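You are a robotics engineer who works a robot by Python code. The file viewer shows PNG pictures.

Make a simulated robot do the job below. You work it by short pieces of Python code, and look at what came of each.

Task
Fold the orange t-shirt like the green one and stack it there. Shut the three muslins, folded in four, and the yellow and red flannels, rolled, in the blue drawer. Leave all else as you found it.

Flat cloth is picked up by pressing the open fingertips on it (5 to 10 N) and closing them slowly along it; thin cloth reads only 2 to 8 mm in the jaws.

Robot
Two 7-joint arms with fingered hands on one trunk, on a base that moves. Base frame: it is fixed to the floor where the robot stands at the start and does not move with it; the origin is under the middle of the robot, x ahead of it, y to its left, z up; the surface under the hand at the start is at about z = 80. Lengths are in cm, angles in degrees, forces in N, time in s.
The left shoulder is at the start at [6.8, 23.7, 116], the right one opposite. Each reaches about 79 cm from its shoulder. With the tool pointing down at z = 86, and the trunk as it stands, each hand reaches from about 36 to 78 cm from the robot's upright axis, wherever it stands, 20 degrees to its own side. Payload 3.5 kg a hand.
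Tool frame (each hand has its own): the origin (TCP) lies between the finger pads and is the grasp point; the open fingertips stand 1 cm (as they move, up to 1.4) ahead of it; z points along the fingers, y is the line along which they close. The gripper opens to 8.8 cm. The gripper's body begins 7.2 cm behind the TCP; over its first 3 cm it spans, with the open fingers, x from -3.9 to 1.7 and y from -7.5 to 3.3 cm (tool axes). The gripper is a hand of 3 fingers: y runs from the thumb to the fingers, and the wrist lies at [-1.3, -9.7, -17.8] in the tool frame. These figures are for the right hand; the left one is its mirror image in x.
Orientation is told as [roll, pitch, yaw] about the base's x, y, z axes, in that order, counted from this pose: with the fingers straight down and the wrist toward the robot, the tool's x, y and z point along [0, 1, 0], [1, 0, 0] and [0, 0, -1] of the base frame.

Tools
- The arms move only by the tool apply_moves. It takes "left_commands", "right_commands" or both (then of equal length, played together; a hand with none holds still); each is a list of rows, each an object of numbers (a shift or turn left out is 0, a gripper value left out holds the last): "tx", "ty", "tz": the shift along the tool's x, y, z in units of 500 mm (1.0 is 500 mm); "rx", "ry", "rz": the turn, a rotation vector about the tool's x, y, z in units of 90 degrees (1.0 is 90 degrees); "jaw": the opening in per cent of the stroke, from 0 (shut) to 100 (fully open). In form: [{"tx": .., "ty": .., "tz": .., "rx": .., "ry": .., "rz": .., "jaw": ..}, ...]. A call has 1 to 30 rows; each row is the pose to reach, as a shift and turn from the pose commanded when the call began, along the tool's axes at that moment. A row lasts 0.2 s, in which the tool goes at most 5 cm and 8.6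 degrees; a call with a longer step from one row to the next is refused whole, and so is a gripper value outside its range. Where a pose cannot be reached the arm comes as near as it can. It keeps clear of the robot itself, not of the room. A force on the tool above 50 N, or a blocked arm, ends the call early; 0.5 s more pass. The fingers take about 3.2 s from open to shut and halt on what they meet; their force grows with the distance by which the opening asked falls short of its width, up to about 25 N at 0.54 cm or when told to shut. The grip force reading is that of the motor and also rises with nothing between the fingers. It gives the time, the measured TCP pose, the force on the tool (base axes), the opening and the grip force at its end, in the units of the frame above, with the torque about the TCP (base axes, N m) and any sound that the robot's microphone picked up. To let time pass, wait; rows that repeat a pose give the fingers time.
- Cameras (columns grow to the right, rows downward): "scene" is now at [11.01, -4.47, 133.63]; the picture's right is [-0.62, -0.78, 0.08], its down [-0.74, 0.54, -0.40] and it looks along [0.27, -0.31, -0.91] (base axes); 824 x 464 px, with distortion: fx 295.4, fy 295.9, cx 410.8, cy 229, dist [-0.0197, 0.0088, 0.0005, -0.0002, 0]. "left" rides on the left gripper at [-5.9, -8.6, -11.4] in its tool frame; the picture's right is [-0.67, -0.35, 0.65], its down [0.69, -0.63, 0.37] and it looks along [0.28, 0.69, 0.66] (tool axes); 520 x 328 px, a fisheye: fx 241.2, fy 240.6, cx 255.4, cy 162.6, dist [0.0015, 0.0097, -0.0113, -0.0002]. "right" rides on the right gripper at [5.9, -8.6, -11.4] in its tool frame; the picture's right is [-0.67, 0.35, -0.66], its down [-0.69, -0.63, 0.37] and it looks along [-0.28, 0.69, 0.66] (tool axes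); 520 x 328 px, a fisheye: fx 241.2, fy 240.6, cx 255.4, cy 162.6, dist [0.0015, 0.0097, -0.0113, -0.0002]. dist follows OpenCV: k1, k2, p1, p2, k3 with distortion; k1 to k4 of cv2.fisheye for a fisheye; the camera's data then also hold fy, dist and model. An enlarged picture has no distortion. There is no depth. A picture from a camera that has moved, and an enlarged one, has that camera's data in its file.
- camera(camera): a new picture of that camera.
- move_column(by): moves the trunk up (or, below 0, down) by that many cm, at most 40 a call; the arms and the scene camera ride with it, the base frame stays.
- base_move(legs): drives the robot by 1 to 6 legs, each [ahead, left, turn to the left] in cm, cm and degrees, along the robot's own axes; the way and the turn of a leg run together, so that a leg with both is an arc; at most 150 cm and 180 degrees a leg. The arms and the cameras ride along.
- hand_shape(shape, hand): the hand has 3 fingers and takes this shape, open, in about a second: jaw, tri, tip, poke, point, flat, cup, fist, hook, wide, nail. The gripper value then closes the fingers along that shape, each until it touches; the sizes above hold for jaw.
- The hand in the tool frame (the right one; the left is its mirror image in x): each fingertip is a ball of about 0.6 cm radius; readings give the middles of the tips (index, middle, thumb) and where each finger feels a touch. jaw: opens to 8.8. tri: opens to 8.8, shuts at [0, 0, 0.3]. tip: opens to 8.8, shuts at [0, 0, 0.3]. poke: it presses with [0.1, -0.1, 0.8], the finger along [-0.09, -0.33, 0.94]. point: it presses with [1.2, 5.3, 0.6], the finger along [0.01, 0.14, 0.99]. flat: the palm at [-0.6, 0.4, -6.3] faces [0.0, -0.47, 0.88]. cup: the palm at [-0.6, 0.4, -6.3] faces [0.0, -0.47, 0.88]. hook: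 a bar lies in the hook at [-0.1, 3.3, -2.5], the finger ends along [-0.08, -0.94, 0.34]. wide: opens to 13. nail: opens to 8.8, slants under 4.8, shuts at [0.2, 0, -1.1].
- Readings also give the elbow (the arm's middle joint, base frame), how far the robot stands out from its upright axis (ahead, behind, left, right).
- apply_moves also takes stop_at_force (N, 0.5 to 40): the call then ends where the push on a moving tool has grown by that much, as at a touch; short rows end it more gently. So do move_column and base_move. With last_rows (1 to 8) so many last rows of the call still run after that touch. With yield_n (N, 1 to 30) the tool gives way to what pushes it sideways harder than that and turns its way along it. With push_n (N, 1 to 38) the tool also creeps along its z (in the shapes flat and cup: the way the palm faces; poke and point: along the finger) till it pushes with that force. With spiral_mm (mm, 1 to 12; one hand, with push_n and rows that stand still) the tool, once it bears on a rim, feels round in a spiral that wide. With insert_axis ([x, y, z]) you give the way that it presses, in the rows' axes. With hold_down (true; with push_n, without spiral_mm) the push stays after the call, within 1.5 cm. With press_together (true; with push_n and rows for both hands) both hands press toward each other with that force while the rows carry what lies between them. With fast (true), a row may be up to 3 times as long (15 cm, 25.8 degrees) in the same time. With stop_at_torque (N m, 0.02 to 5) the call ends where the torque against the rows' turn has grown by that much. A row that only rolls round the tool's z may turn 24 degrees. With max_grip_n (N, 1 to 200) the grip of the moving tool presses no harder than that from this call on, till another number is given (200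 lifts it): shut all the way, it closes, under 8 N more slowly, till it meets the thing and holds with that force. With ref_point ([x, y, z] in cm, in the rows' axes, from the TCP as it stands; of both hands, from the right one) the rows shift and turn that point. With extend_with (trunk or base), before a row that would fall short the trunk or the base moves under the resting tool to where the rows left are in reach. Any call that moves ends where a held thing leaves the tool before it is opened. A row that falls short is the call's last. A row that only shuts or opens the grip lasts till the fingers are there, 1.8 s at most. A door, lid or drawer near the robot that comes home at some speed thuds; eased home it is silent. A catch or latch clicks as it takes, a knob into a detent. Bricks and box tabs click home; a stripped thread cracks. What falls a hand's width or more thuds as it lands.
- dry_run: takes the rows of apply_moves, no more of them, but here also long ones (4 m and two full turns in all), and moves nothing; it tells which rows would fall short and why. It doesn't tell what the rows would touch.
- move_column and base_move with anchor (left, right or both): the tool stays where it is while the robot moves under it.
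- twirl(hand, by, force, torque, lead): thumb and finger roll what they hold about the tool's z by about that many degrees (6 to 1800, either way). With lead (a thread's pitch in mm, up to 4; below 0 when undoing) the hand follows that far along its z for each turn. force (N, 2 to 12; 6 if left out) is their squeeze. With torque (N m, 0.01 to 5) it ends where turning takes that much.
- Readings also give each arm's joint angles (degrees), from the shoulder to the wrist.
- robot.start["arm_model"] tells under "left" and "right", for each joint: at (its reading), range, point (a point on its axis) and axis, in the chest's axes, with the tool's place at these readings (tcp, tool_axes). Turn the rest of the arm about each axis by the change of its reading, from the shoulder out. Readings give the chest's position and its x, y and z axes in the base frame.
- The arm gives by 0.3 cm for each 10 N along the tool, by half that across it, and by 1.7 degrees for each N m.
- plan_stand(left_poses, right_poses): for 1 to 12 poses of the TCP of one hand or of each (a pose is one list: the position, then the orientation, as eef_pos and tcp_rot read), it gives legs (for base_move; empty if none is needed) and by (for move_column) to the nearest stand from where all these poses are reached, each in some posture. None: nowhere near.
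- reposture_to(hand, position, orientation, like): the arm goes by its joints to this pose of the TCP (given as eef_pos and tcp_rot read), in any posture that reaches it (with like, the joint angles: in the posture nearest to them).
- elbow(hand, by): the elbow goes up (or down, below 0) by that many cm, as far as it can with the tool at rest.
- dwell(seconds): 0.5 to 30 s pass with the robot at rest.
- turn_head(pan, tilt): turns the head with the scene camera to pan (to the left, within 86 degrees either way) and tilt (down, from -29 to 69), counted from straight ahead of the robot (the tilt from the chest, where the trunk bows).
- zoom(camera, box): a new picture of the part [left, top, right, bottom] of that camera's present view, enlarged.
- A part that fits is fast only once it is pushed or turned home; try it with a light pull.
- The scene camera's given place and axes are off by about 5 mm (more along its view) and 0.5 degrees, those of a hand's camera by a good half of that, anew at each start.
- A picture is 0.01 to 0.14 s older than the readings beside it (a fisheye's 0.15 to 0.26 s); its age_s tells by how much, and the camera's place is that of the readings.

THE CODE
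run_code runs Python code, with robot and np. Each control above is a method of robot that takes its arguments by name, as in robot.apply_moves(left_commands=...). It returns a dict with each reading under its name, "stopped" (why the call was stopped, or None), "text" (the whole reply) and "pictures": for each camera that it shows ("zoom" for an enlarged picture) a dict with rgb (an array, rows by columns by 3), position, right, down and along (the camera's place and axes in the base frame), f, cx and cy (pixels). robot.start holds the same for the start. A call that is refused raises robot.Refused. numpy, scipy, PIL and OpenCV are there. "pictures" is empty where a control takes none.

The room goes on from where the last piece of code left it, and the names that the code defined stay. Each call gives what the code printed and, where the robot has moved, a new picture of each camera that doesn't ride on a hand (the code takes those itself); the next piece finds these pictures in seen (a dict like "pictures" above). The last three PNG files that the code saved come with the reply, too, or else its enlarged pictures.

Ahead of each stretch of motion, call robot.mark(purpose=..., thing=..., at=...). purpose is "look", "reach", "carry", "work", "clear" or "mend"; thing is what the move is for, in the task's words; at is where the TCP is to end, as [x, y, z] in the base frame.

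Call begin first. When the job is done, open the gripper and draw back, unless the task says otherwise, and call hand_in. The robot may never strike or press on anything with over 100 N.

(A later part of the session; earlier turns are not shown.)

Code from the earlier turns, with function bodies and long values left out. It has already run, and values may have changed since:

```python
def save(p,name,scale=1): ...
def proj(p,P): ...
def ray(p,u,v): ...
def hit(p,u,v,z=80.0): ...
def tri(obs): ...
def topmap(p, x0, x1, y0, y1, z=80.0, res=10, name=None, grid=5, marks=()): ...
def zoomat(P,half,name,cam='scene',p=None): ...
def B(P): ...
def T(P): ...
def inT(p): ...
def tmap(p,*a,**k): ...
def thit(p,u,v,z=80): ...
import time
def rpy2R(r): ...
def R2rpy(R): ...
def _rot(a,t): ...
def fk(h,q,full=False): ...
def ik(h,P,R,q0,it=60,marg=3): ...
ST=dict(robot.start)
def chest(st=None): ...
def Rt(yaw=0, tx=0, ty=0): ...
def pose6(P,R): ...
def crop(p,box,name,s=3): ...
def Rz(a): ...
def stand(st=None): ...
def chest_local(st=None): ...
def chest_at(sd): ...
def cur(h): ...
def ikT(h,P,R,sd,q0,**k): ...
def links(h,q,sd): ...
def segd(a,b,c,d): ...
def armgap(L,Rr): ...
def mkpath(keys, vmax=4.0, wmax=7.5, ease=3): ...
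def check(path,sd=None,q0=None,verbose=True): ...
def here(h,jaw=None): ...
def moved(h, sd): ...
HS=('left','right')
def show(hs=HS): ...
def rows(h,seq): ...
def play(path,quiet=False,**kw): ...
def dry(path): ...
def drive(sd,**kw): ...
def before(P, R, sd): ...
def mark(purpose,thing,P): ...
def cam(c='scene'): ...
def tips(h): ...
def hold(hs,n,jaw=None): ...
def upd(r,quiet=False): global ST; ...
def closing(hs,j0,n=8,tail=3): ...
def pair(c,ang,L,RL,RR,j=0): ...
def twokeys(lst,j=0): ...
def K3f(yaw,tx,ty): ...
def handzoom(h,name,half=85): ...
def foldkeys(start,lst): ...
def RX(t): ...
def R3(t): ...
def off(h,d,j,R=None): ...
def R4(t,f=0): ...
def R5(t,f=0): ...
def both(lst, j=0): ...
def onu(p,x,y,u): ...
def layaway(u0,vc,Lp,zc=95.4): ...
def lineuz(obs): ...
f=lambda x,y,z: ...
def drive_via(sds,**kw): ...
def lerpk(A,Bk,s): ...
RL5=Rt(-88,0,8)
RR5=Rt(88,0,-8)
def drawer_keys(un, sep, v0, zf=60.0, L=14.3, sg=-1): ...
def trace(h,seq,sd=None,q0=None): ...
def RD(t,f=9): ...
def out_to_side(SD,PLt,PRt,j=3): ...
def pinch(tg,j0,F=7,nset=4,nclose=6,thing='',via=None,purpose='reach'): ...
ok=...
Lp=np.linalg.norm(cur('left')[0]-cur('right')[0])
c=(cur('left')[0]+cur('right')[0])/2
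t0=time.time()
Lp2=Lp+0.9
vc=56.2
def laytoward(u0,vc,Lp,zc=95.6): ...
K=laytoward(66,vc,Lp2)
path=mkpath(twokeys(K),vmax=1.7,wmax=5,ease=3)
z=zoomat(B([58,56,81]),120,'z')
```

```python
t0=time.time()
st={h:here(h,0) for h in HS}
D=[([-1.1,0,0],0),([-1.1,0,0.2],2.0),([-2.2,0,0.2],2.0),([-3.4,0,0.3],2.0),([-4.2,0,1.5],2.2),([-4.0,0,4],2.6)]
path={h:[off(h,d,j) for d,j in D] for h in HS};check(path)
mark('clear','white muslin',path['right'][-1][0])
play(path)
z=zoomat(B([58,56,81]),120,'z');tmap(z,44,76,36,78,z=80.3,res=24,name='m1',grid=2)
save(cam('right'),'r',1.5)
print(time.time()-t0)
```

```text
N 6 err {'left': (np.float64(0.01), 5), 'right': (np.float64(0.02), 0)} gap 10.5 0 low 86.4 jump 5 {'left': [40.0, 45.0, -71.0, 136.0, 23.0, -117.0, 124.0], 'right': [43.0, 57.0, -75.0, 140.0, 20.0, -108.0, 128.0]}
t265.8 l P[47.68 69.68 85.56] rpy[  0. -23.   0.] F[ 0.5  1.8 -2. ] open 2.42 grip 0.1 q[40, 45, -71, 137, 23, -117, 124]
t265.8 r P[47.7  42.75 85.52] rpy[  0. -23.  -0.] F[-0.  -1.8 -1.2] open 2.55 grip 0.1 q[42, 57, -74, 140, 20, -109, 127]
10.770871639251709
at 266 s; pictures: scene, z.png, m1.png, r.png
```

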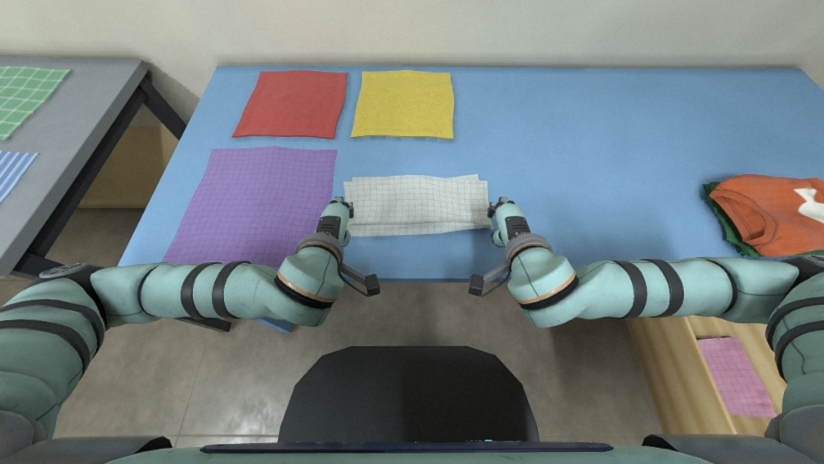

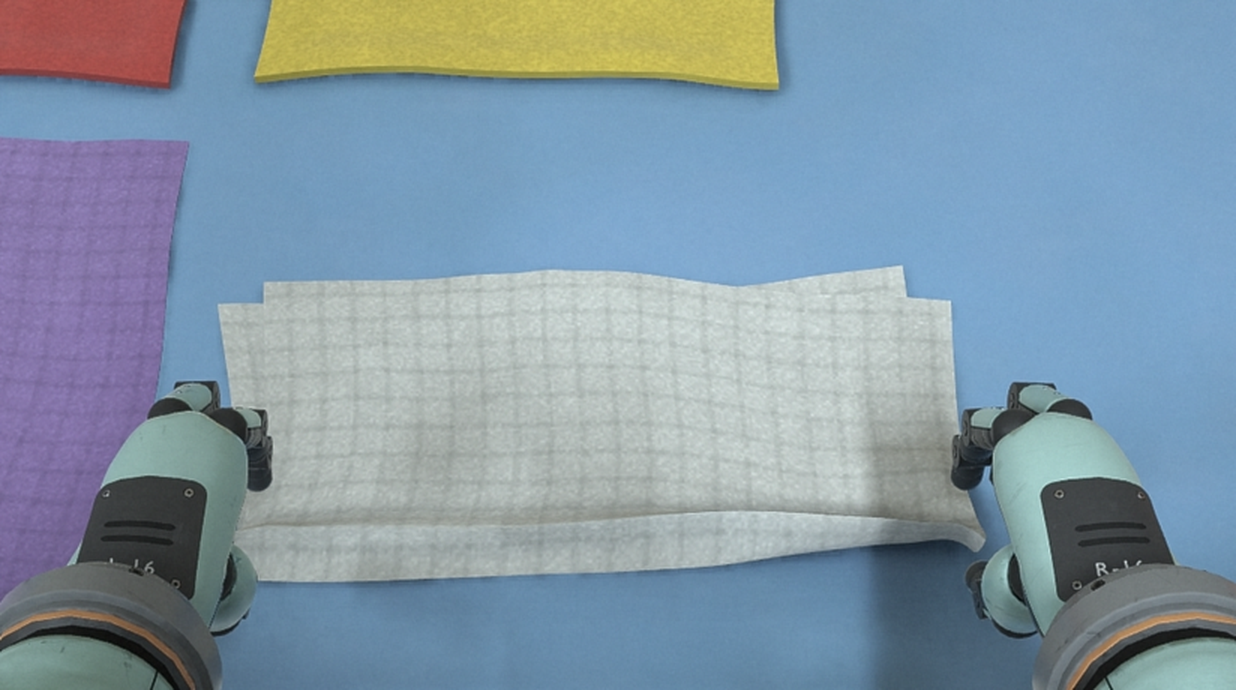

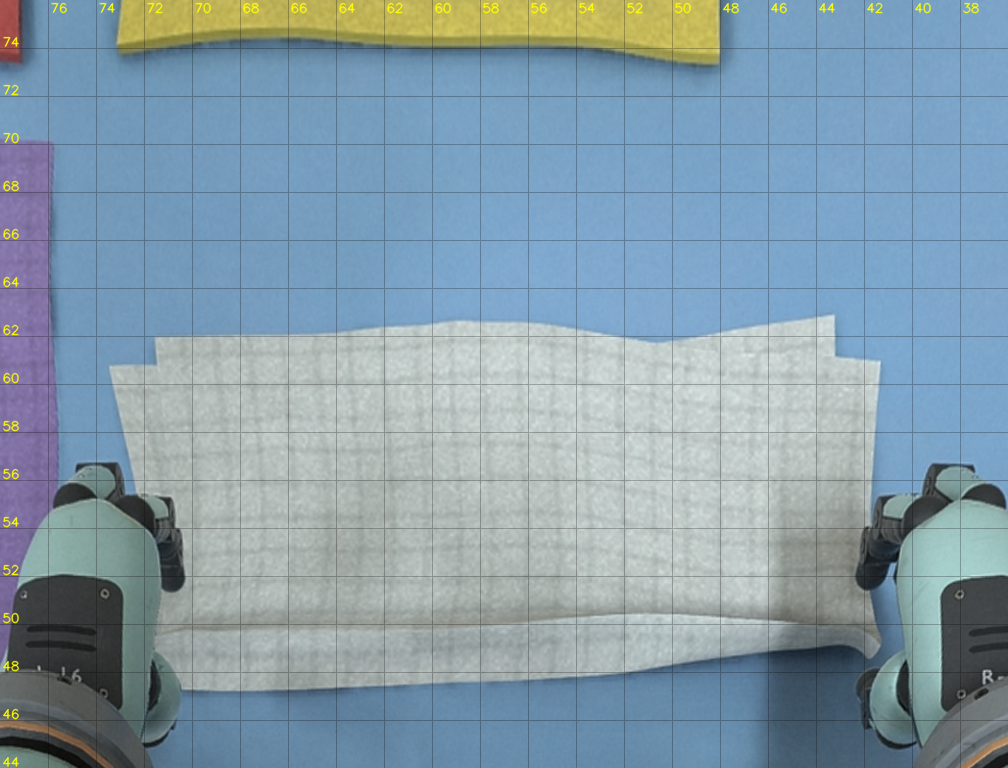

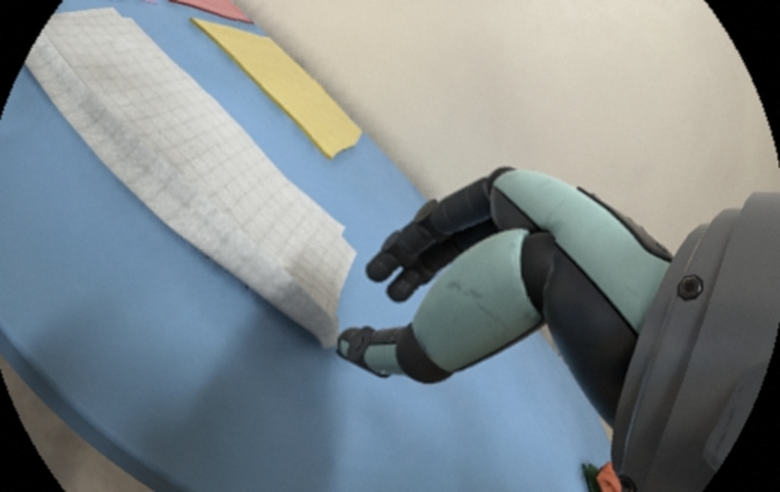

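```python
t0=time.time()
RL4=Rt(-89,0,6);RR4=Rt(90,0,-6)
keys={'left':[here('left',2.6),([55,66,87.5],Rt(-40,-10,3),3),([60.7,56.7,84.5],RL4,3)],
      'right':[here('right',2.6),([49.5,47,87],Rt(40,-10,-3),3),([50,56.7,84.5],RR4,3)]}
path=mkpath(keys,vmax=3.5,ease=2);q,e,g=check(path)
d=robot.dry_run(**{h+'_commands':rows(h,path[h]) for h in HS})['text'];print(d.splitlines()[0])
if 'every row' in d and e<.5:
    mark('reach','white muslin',[50,56.7,84.5]);play(path)
    pl,pr=cam('left'),cam('right');mk=np.r_[tips('left'),tips('right')]
    tmap(pl,44,68,40,74,z=80.3,res=26,name='m1',grid=2,marks=mk)
    tmap(pr,44,68,40,74,z=80.3,res=26,name='m2',grid=2,marks=mk)
print(time.time()-t0)
```

```text
N 14 err {'left': (np.float64(0.02), 6), 'right': (np.float64(0.02), 8)} gap 3.0 13 low 90.8 jump 22 {'left': [86.0, 34.0, -91.0, 77.0, 121.0, -41.0, -34.0], 'right': [112.0, 37.0, -130.0, 108.0, 70.0, 1.0, 17.0]}
every row is in reach
t269.1 l P[60.73 56.82 84.5 ] rpy[  6.  -0. -89.] F[0.4 1.  1.1] open 2.85 grip 0.2 q[86, 35, -90, 78, 120, -41, -32]
t269.1 r P[50.1  56.76 84.5 ] rpy[-6.  0. 90.] F[ 0.1 -1.1 -1.1] open 2.95 grip 0.1 q[112, 38, -128, 108, 63, 0, 24]
4.360542058944702
at 269 s; pictures: scene, m1.png, m2.png
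```

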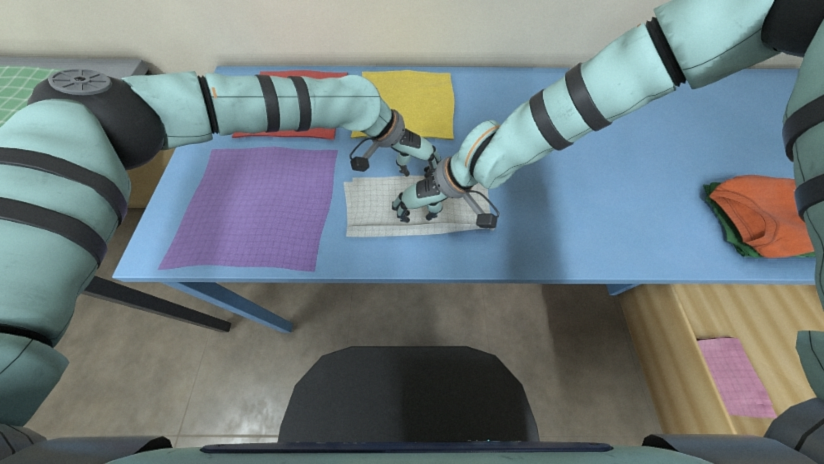

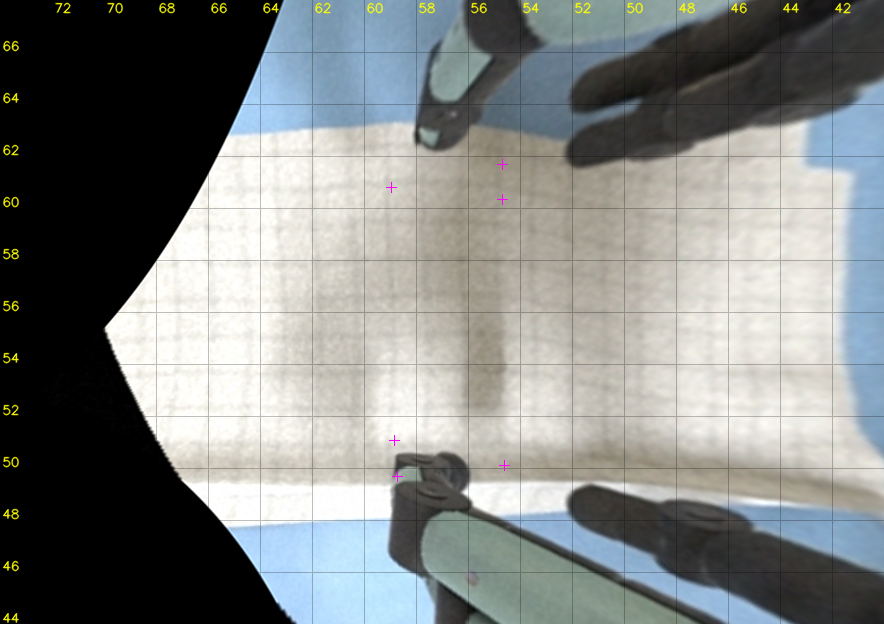

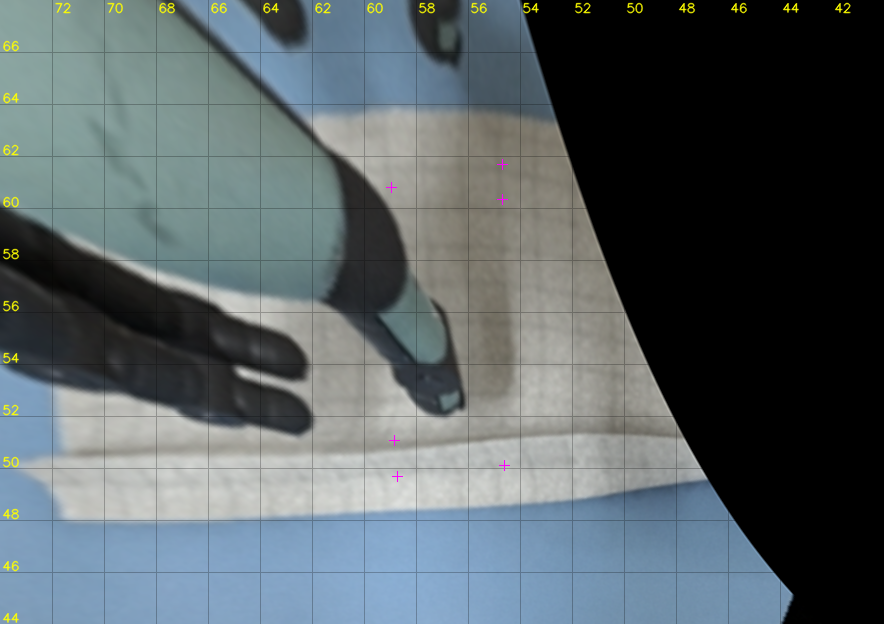

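```python
t0=time.time()
print(ST['right_elbow'],ST['left_elbow'])
mark('reach','white muslin',[50.4,56.7,81])
upd(robot.elbow(hand='right',by=-16));print(ST['right_elbow'])
if ST['right_joint angles'][5]<-15:
    ok=pinch({'left':([61.0,56.6,81.05],RL4),'right':([50.4,56.6,81.05],RR4)},3.0,thing='white muslin');print(ok)
    handzoom('left','l',110);handzoom('right','r',110)
    z=zoomat(B([56,56,81]),120,None);tmap(z,44,68,38,76,z=80.3,res=26,name='m1',grid=2)
print(time.time()-t0)
```

```text
[48.1, 22.3, 124.99] [58.0, 80.2, 112.6]
  > right hand out of reach, approached as far as the arm can: row 1
t269.5 l P[60.74 56.82 84.49] rpy[  6.  -0. -89.] F[0.9 1.7 0.4] open 2.85 grip 0.0 q[86, 35, -90, 78, 120, -41, -32]
t269.5 r P[50.13 56.77 84.51] rpy[-6.  0. 90.] F[ 0.2 -0.9 -0.6] open 2.95 grip 0.1 q[112, 38, -128, 108, 63, 0, 24]
[48.1, 22.4, 125.0]
0.41946935653686523
at 270 s; pictures: scene
```

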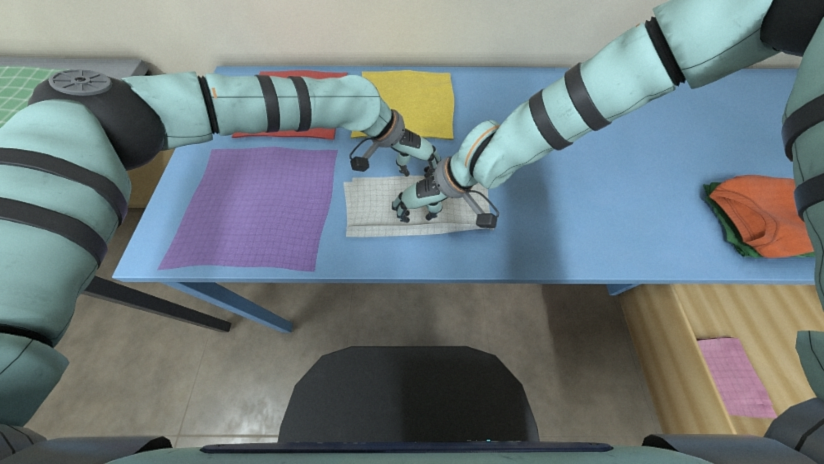

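```python
sd=stand();q0=np.array(ST['right_joint angles']);P,R=cur('right')
qg,e=ikT('right',P+[0,0,1.5],R,sd,[70,45,-72,108,88,-52,0]);print(np.round(qg),e)
LL=links('left',ST['left_joint angles'],sd)
for s in np.linspace(0,1,9):
    L=links('right',q0*(1-s)+qg*s,sd);print(round(s,2),np.round(L[4],1),np.round(L[1],0),round(armgap(LL,L),1))
for nm,Rn in [('roll',RX(-8)@R),('ty0',Rt(90,0,0)),('yaw80',Rt(80,0,-6)),('yaw75',Rt(75,0,-6))]:
    print(nm,trace('right',mkpath({'right':[here('right',3),(P,Rn,3)]},wmax=2,ease=1)['right'])[-1])
```

```text
[ 70.  47. -73. 110.  91. -53.  -3.] 0.002524112020332378
0.0 [50.  56.9 84.7] [ 44.  30. 125.] 2.9
0.12 [49.5 58.4 84.4] [ 44.  29. 123.] 3.0
0.25 [49.1 59.6 84.3] [ 44.  28. 120.] 3.1
0.38 [48.9 60.3 84.4] [ 44.  27. 118.] 2.7
0.5 [48.9 60.5 84.7] [ 44.  25. 116.] 2.4
0.62 [49.1 60.2 85. ] [ 43.  24. 114.] 2.4
0.75 [49.4 59.5 85.4] [ 42.  23. 112.] 2.7
0.88 [49.7 58.4 85.7] [ 41.  22. 110.] 2.8
1.0 [50.1 56.8 86. ] [ 40.  20. 108.] 2.9
roll [ 122   27 -138  106   67    4   30    0]
ty0 [ 120   28 -142  103   59   20   31    0]
yaw80 [ 100   45 -113  112   60  -20   36    0]
yaw75 [  96   46 -108  113   56  -28   44    0]
at 270 s; pictures: none, as the robot has not moved
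```

```python
t0=time.time()
p6=pose6(P+[0,0,1.5],R)
upd(robot.reposture_to(hand='right',position=p6[:3],orientation=p6[3:],like=[float(a) for a in qg]));print(ST['right_elbow'])
if ST['right_joint angles'][5]<-15:
    ok=pinch({'left':([61.0,56.6,81.05],RL4),'right':([50.4,56.6,81.05],RR4)},3.0,thing='white muslin');print(ok)
    handzoom('left','l',110);handzoom('right','r',110)
    z=zoomat(B([56,56,81]),120,None);tmap(z,44,68,38,76,z=80.3,res=26,name='m1',grid=2)
print(time.time()-t0)
```

```text
t271.4 l P[60.75 56.77 84.5 ] rpy[  6.  -0. -89.] F[-0.3  1.6 -1.5] open 2.85 grip 0.0 q[86, 35, -90, 78, 120, -41, -32]
t271.4 r P[50.09 56.74 86.  ] rpy[-6.  0. 90.] F[ 0.5 -0.7 -1.1] open 2.95 grip 0.1 q[70, 47, -73, 110, 91, -54, -2]
[43.0, 13.3, 108.3]
t276.5 l P[61.03 56.6  80.98] rpy[  6.   0. -89.] F[1.1 0.9 6. ] open 0.65 grip 25.0 q[82, 31, -88, 72, 119, -41, -37]
t276.5 r P[50.41 56.66 80.97] rpy[-6. -0. 90.] F[-0.2  0.2  5.8] open 0.68 grip 25.3 q[65, 44, -75, 104, 87, -50, -8]
left [[60.8, 55.78, 80.74], [61.93, 56.03, 81.03], [61.06, 56.93, 80.98]]
right [[50.07, 57.53, 80.8], [51.39, 57.54, 80.93], [50.5, 56.4, 81.0]]
True
54.32468581199646
at 278 s; pictures: scene, l.png, r.png, m1.png
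```

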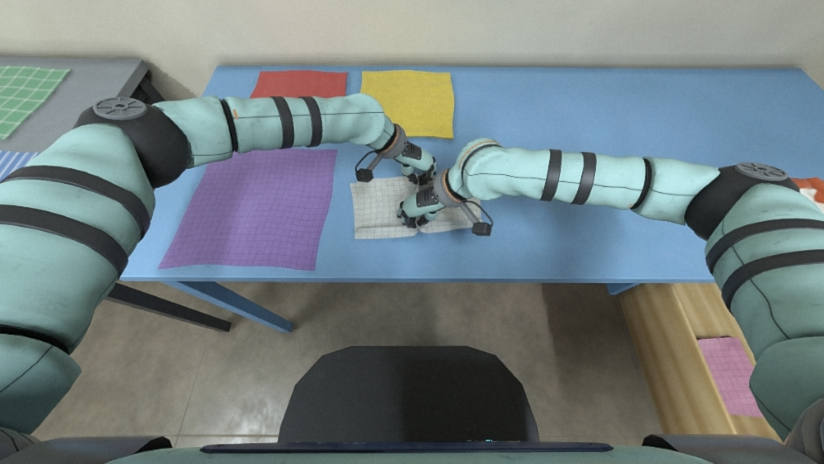

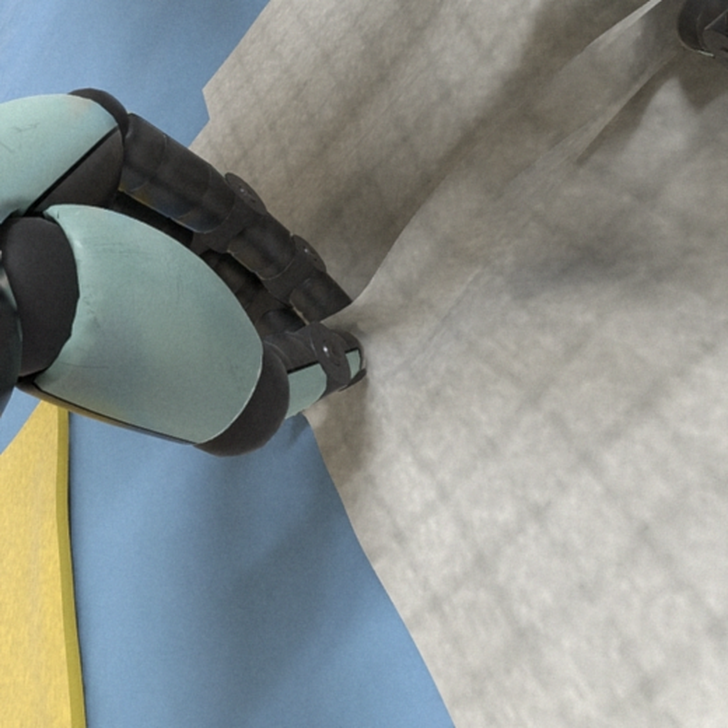

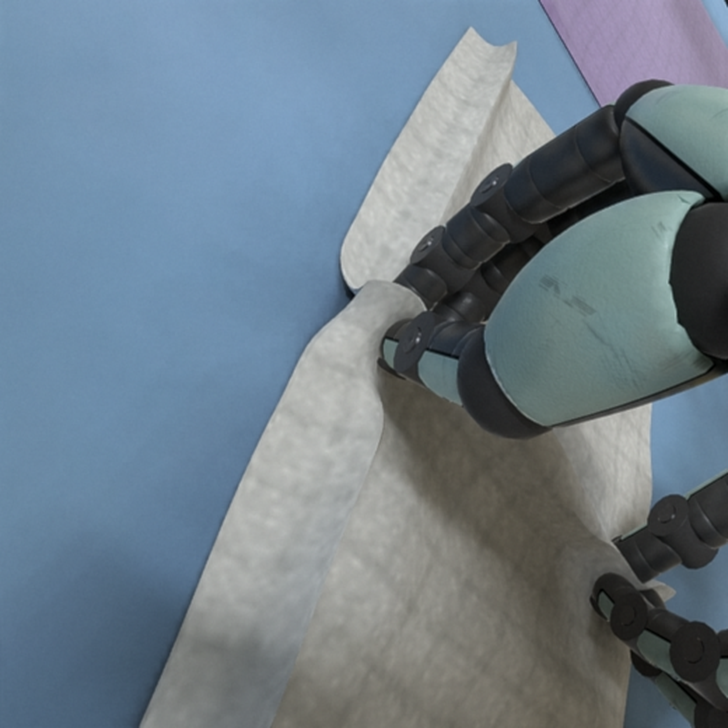

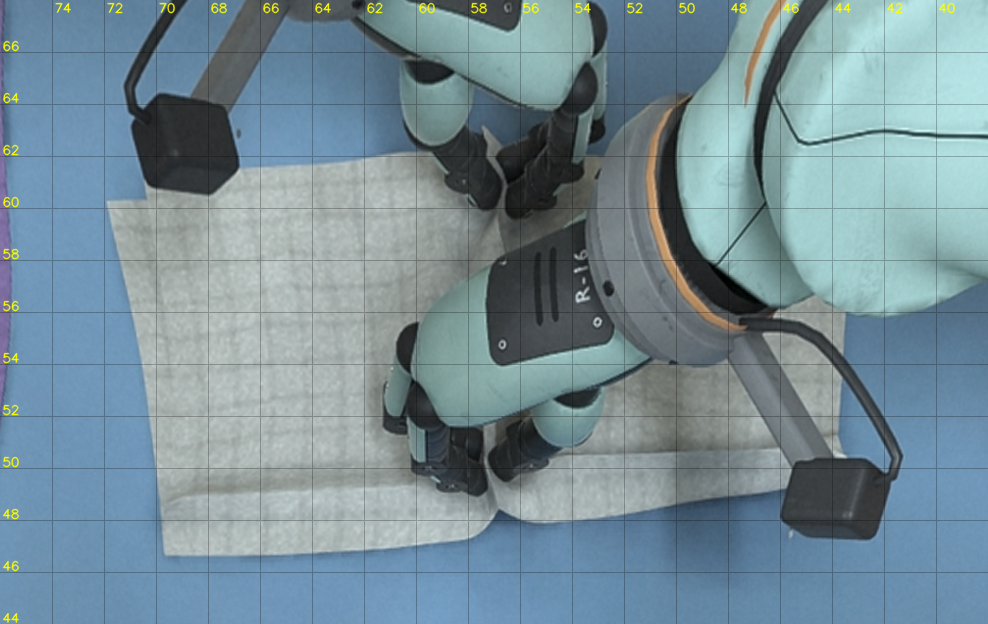

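```python
t0=time.time()
k=both([(-.2,0.2,88,{'left':RL4,'right':RR4}),(-.5,1,95,{'left':RL5,'right':RR5}),(-1.0,1.5,99,{'left':RL5,'right':RR5})])
for i in (1,2,3): k['left'][i][0][0]+=0.1*i
path=mkpath(k,vmax=3,ease=2);check(path)
mark('work','white muslin',path['right'][-1][0])
play(path)
zoomat(B([55,58,92]),130,'z');save(cam('left'),'l',1.5);pr=cam('right');save(pr,'r',1.5)
print(time.time()-t0)
```

```text
N 8 err {'left': (np.float64(0.01), 0), 'right': (np.float64(0.0), 6)} gap 2.9 0 low 90.7 jump 5 {'left': [100.0, 45.0, -87.0, 89.0, 126.0, -51.0, -21.0], 'right': [85.0, 52.0, -68.0, 117.0, 102.0, -62.0, 11.0]}
t280.8 l P[60.24 58.02 98.78] rpy[  8.   0. -88.] F[-1.2  1.9 -2.4] open 0.35 grip 24.5 q[100, 46, -87, 90, 126, -51, -21]
t280.8 r P[49.45 58.07 98.76] rpy[-8.  0. 88.] F[ 3.5 -0.1 -2.3] open 0.38 grip 24.7 q[85, 52, -68, 118, 102, -62, 12]
47.48863387107849
at 282 s; pictures: scene, z.png, l.png, r.png
```

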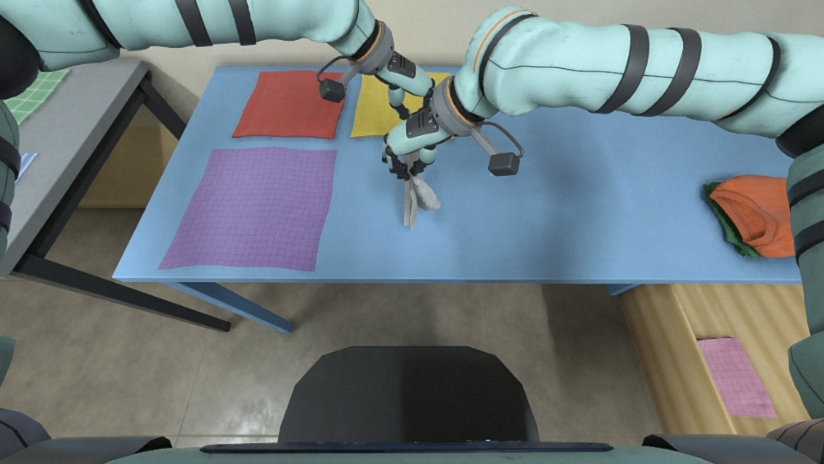

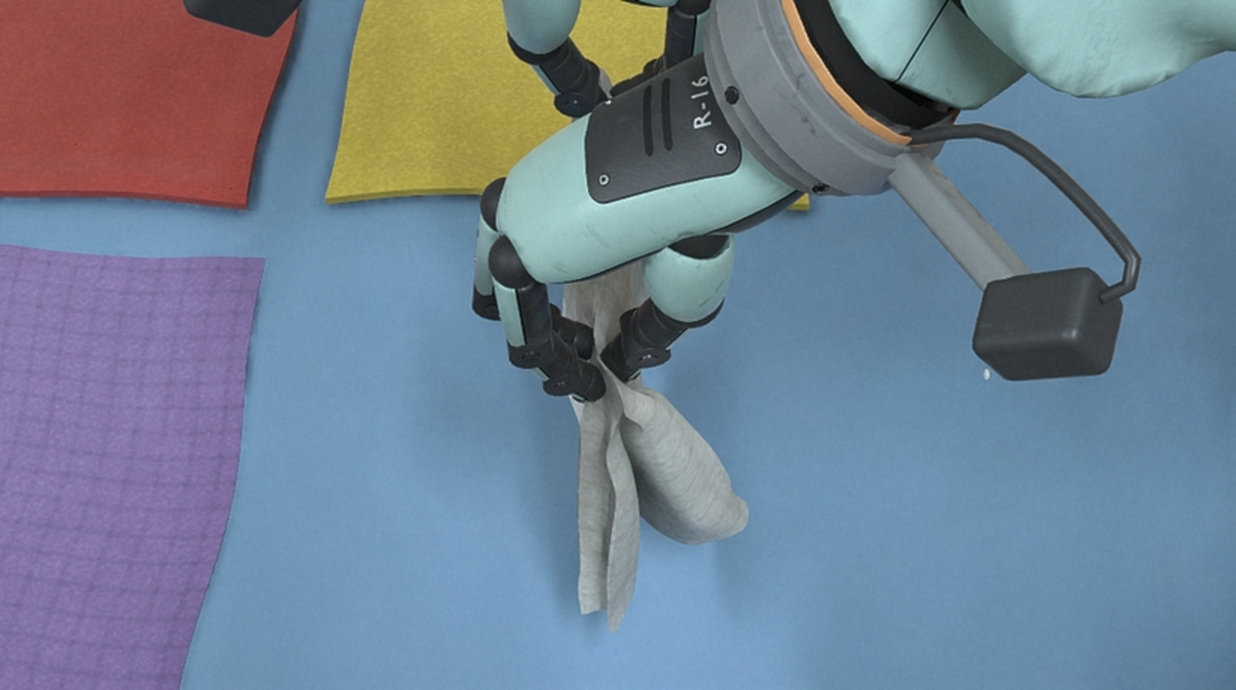

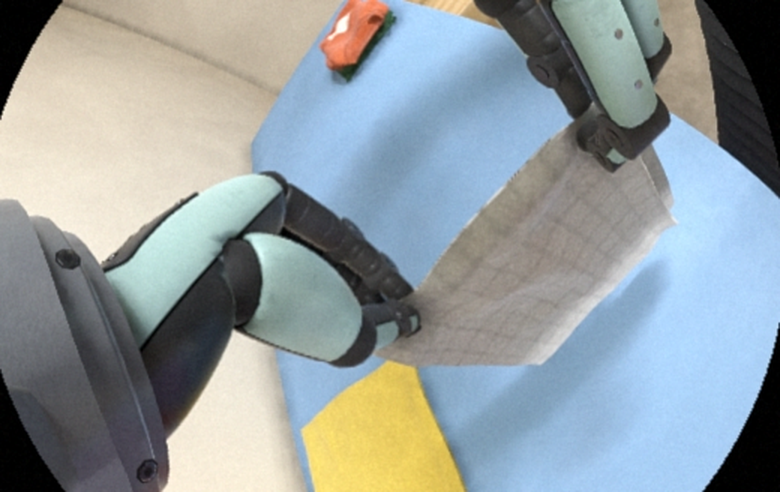

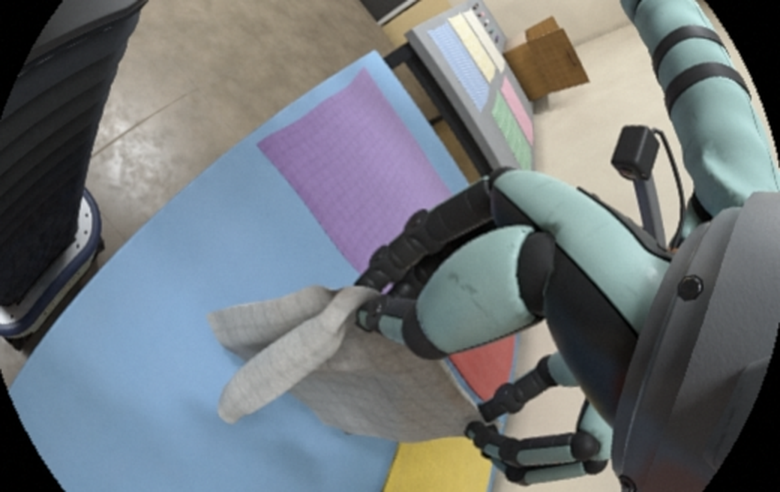

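```python
t0=time.time()
def RD(t,f=9): return {'left':RX(t*.7)@Rt(-87,0,f),'right':RX(t*.7)@Rt(89,0,-f+1)}
SDD=np.array([-21.7,-24,0.]);sep=cur('left')[0][0]-cur('right')[0][0]
K=drawer_keys(19.0,sep,-34.5,zf=61,sg=1)
path=mkpath({h:[(*moved(h,SDD)[:2],0)]+K[h] for h in HS},vmax=2.4,ease=2);q,e,g=check(path,SDD)
print(trace('right',path['right'],SDD)[::5])
mark('carry','white muslin',[20,-24,98.5])
drive_via([(-17,33,0),(-21.8,10,0),SDD]);show()
path=mkpath({h:[here(h,0)]+K[h] for h in HS},vmax=2.4,ease=2);q,e,g=check(path);dry(path)
p=cam();tmap(p,0,45,-52,12,z=61,res=16,name='m1')
save(cam('right'),'r',1.5)
print(time.time()-t0)
```

```text
N 21 err {'left': (np.float64(0.02), 11), 'right': (np.float64(0.01), 19)} gap 2.9 12 low 69.0 jump 9 {'left': [51.0, 17.0, -64.0, 40.0, 129.0, -43.0, -89.0], 'right': [52.0, 17.0, -80.0, 71.0, 66.0, -46.0, -12.0]}
[[ 83  54 -68 119 102 -61   9   0]
 [ 67  64 -69 122  97 -53  -8   0]
 [ 54  59 -72 111  87 -44 -22   0]
 [ 52  39 -76  95  72 -45 -14   0]
 [ 52  17 -80  71  66 -46 -12   0]]
stand [-21.57 -23.39   0.  ] [56.0, 26.0, 40.0, 44.0]
t287.9 l P[ 30.64 -23.61  98.76] rpy[  8.   0. -88.] F[-1.3  0.5 -0.4] open 0.35 grip 25.0 q[100, 46, -87, 90, 126, -50, -21]
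t287.9 r P[ 19.88 -23.55  98.77] rpy[-8.  0. 88.] F[ 2.8 -2.4 -1.7] open 0.38 grip 24.9 q[86, 52, -69, 118, 101, -62, 13]
N 21 err {'left': (np.float64(0.02), 10), 'right': (np.float64(0.01), 19)} gap 2.9 12 low 69.0 jump 9 {'left': [51.0, 16.0, -64.0, 39.0, 129.0, -43.0, -88.0], 'right': [52.0, 18.0, -79.0, 71.0, 66.0, -46.0, -13.0]}
dry: every row is in reach
left fingertips at the last pose, as now bent (base frame): [[25.7, -26.1, 62.4], [26.9, -25.9, 62.7], [26.1, -24.9, 62.5]]
right fingertips at the last pose, as now bent (base frame): [[15.0, -22.9, 62.2], [16.5, -22.9, 62.3], [15.5, -23.9, 62.6]]
40.41482067108154
at 289 s; pictures: scene, m1.png, r.png
```

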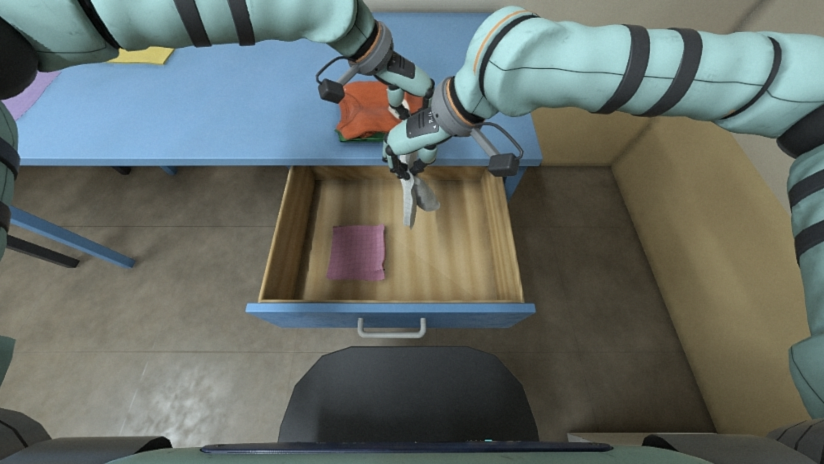

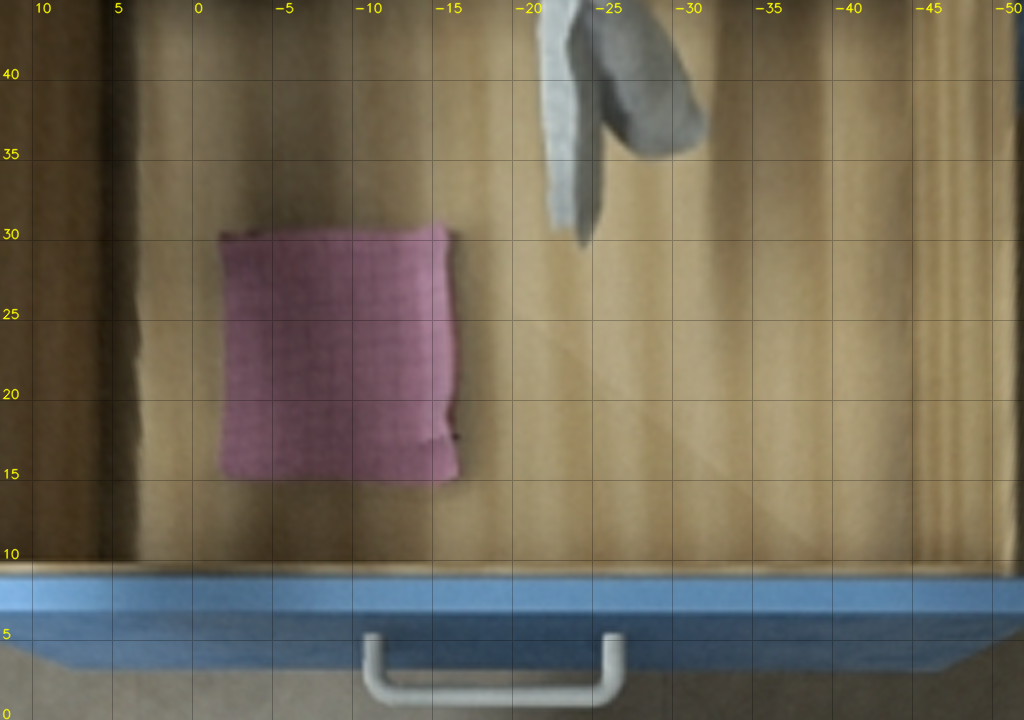

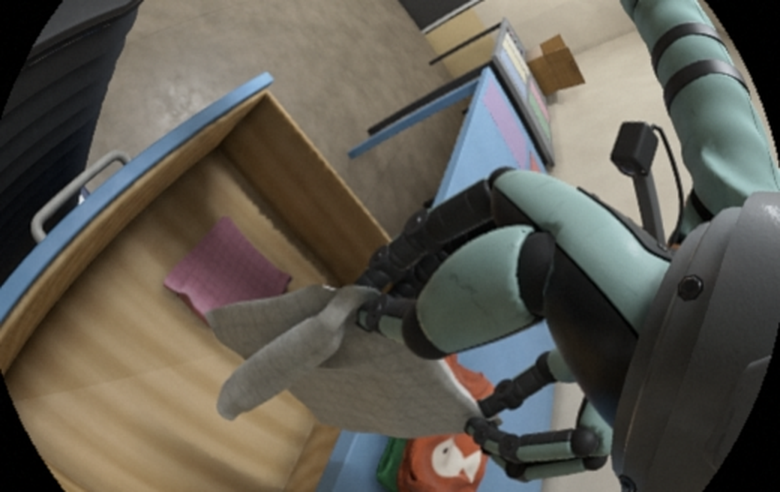

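```python
t0=time.time()
K=drawer_keys(19.0,sep,-34.0,zf=61,sg=1,L=14.6)
mark('carry','white muslin',K['right'][-1][0])
path=mkpath({h:[here(h,0)]+K[h][:2] for h in HS},vmax=2.6,ease=3);q,e,g=check(path);play(path,quiet=True)
path=mkpath({h:[here(h,0)]+K[h][2:] for h in HS},vmax=1.8,ease=2);q,e,g=check(path);play(path)
zoomat(B([22,-22,62]),110,'z');save(cam('left'),'l',1.5);save(cam('right'),'r',1.5)
print(time.time()-t0)
```

```text
N 12 err {'left': (np.float64(0.02), 9), 'right': (np.float64(0.02), 11)} gap 2.9 9 low 86.1 jump 4 {'left': [84.0, 14.0, -94.0, 61.0, 108.0, -33.0, -25.0], 'right': [54.0, 58.0, -72.0, 111.0, 87.0, -43.0, -23.0]}
N 14 err {'left': (np.float64(0.02), 4), 'right': (np.float64(0.01), 12)} gap 2.9 2 low 69.0 jump 6 {'left': [51.0, 17.0, -63.0, 39.0, 129.0, -44.0, -89.0], 'right': [53.0, 17.0, -80.0, 70.0, 66.0, -46.0, -13.0]}
t296.5 l P[ 29.81 -19.91  62.67] rpy[  9. -10. -87.] F[-0.4  0.6  0.2] open 0.28 grip 25.1 q[50, 18, -62, 42, 126, -43, -87]
t296.5 r P[ 18.98 -19.89  62.68] rpy[-8. 10. 89.] F[ 2.3 -1.1 -1.2] open 0.38 grip 24.9 q[53, 17, -80, 70, 66, -47, -12]
79.51808071136475
at 298 s; pictures: scene, z.png, l.png, r.png
```

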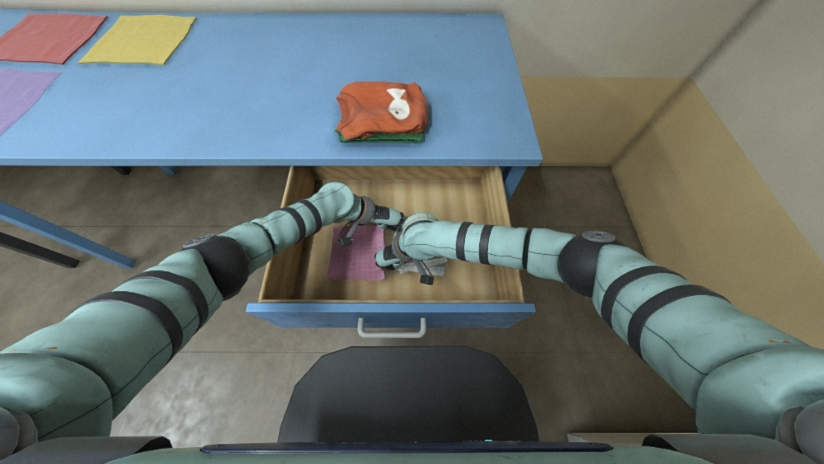

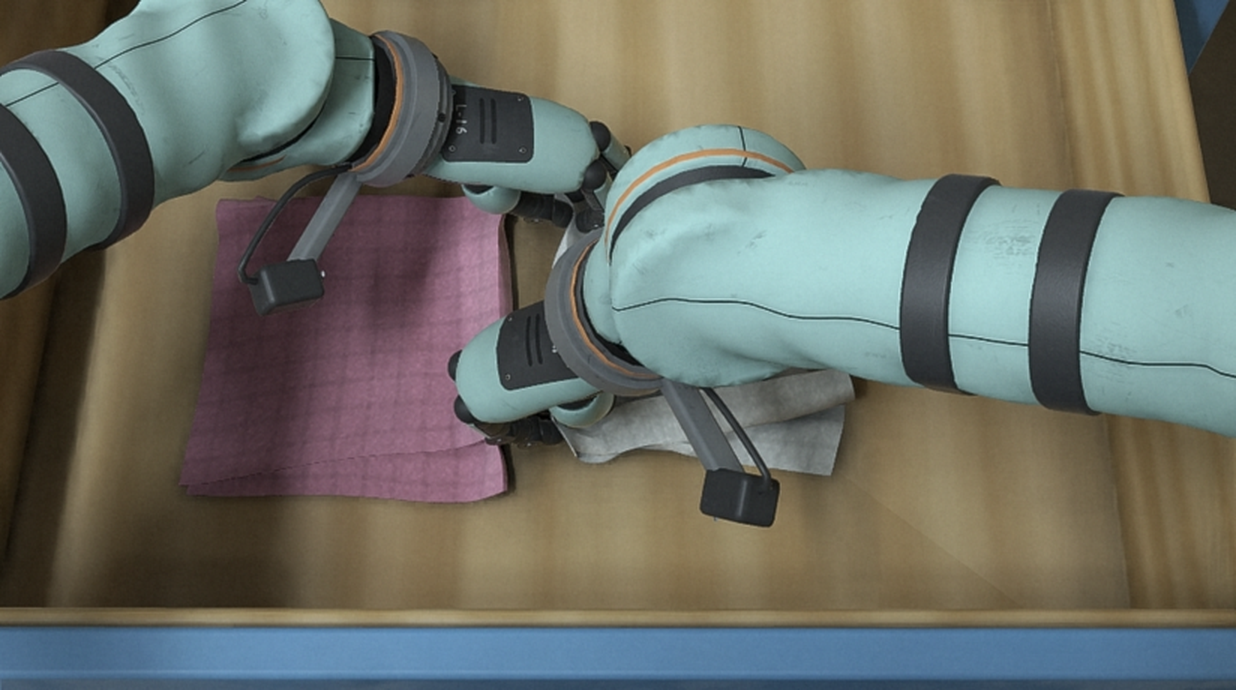

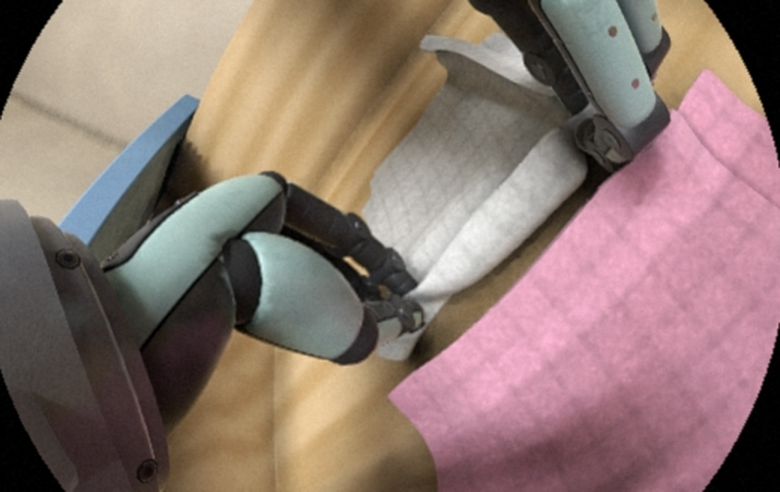

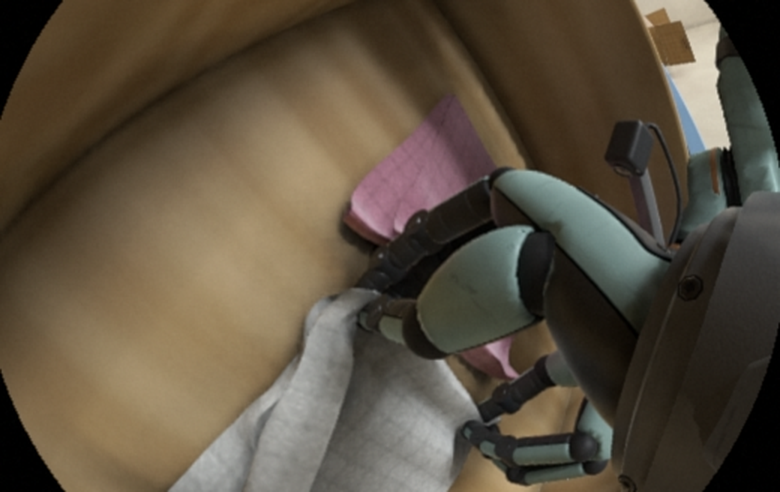

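```python
t0=time.time()
st={h:here(h,0) for h in HS}
mark('clear','white muslin',[19,-17,76])
D=[([0,0.5,0],0),([0,0.5,0.1],2.2),([0,0.9,1.6],2.3),([0,1.5,4.5],2.6),([0,2.5,8],2.8),([0,4,11.5],3),([0,5,13.5],3)]
path={h:[off(h,d,j) for d,j in D] for h in HS};check(path)
play(path)
zz=zoomat(B([22,-24,62]),100,'z')
save(cam('left'),'l',1.5);save(cam('right'),'r',1.5)
print(time.time()-t0)
```

```text
N 7 err {'left': (np.float64(0.02), 2), 'right': (np.float64(0.0), 5)} gap 2.8 0 low 69.0 jump 10 {'left': [58.0, 45.0, -71.0, 79.0, 120.0, -39.0, -59.0], 'right': [65.0, 19.0, -75.0, 88.0, 73.0, -66.0, 8.0]}
t299.7 l P[ 29.9  -14.83  76.21] rpy[  9. -10. -87.] F[-1.4  3.1 -1.2] open 2.92 grip 0.0 q[60, 46, -73, 80, 122, -37, -60]
t299.7 r P[ 18.96 -14.8   76.18] rpy[-8. 11. 89.] F[ 0.5 -0.7 -0.4] open 2.77 grip 0.0 q[65, 18, -76, 88, 73, -67, 9]
10.208580493927002
at 300 s; pictures: scene, z.png, l.png, r.png
```

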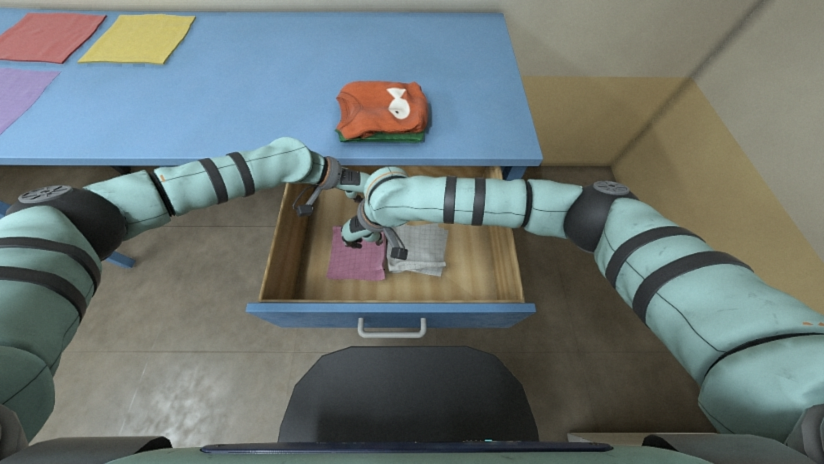

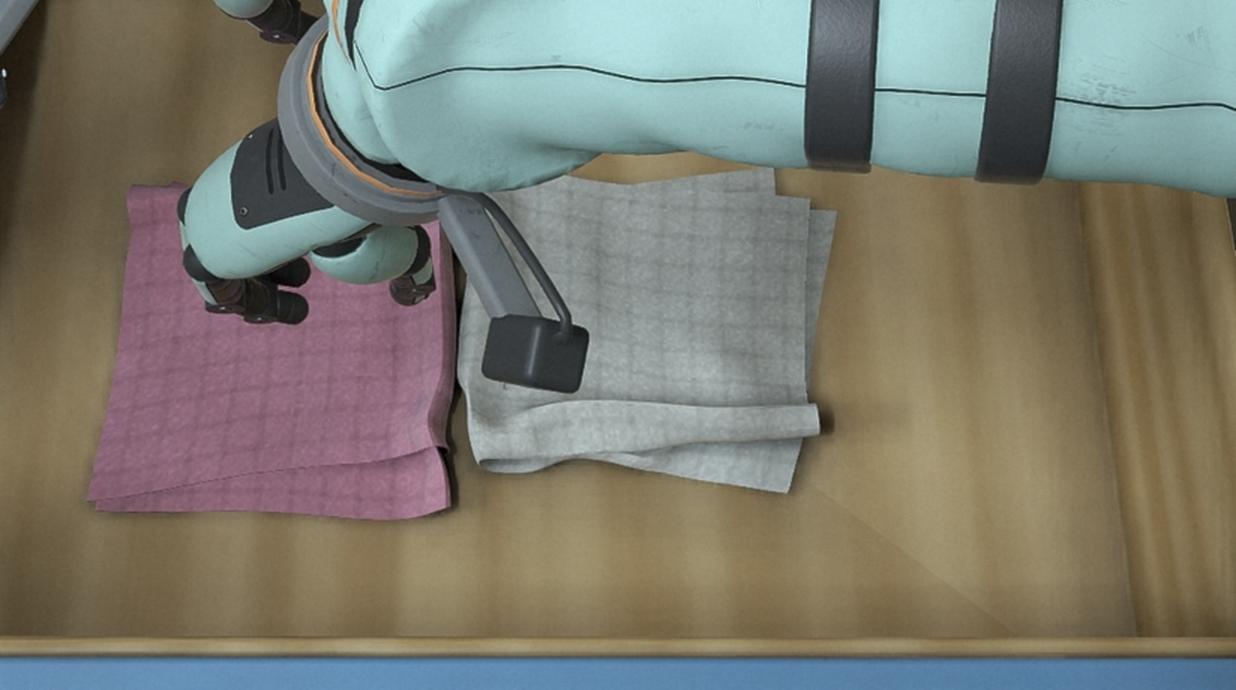

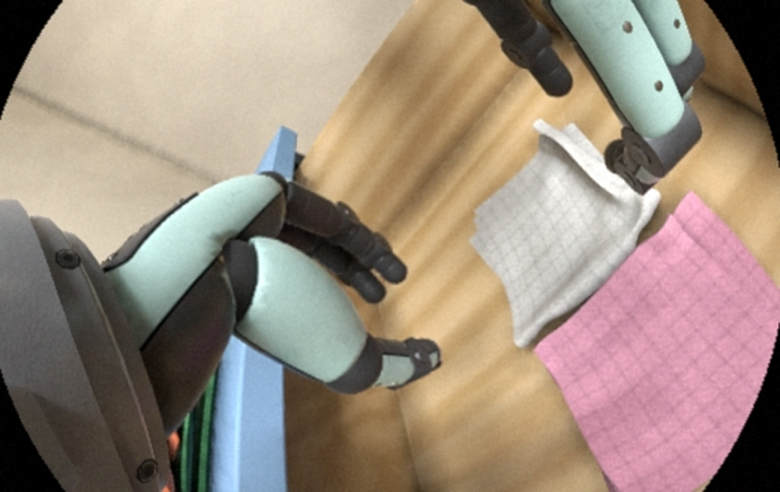

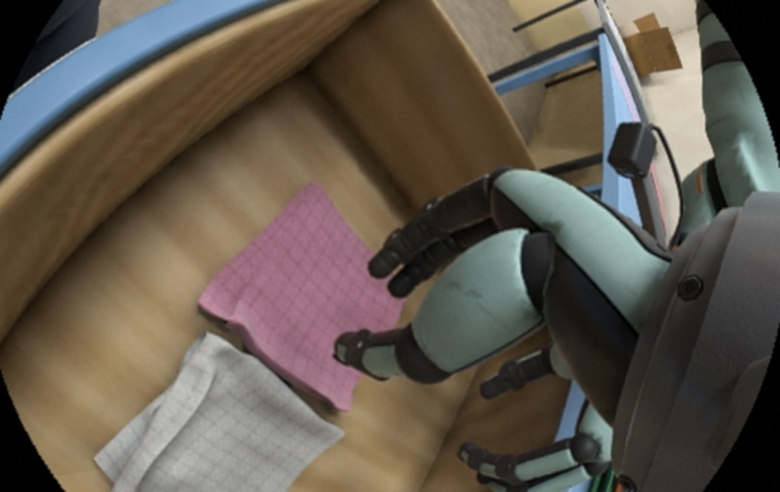

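```python
pl=cam('left')
print(T(tri([(zz,817/1.5,405/1.5),(pl,535/1.5,126/1.5)])),T(tri([(zz,818/1.5,433/1.5),(pl,541/1.5,119/1.5)])))
tmap(zz,10,36,-42,-12,z=61.8,res=32,name='m1',grid=2)
z=robot.zoom(camera='left',box=[300,60,460,220])['pictures']['zoom'];save(z,'zl',1.6)
z=robot.zoom(camera='right',box=[50,190,250,328])['pictures']['zoom'];save(z,'zr',1.6)
```

```text
[ 18.81975139 -32.32394962  63.32769469] [ 17.78667865 -32.38219647  63.17141541]
at 300 s; pictures: m1.png, zl.png, zr.png
```

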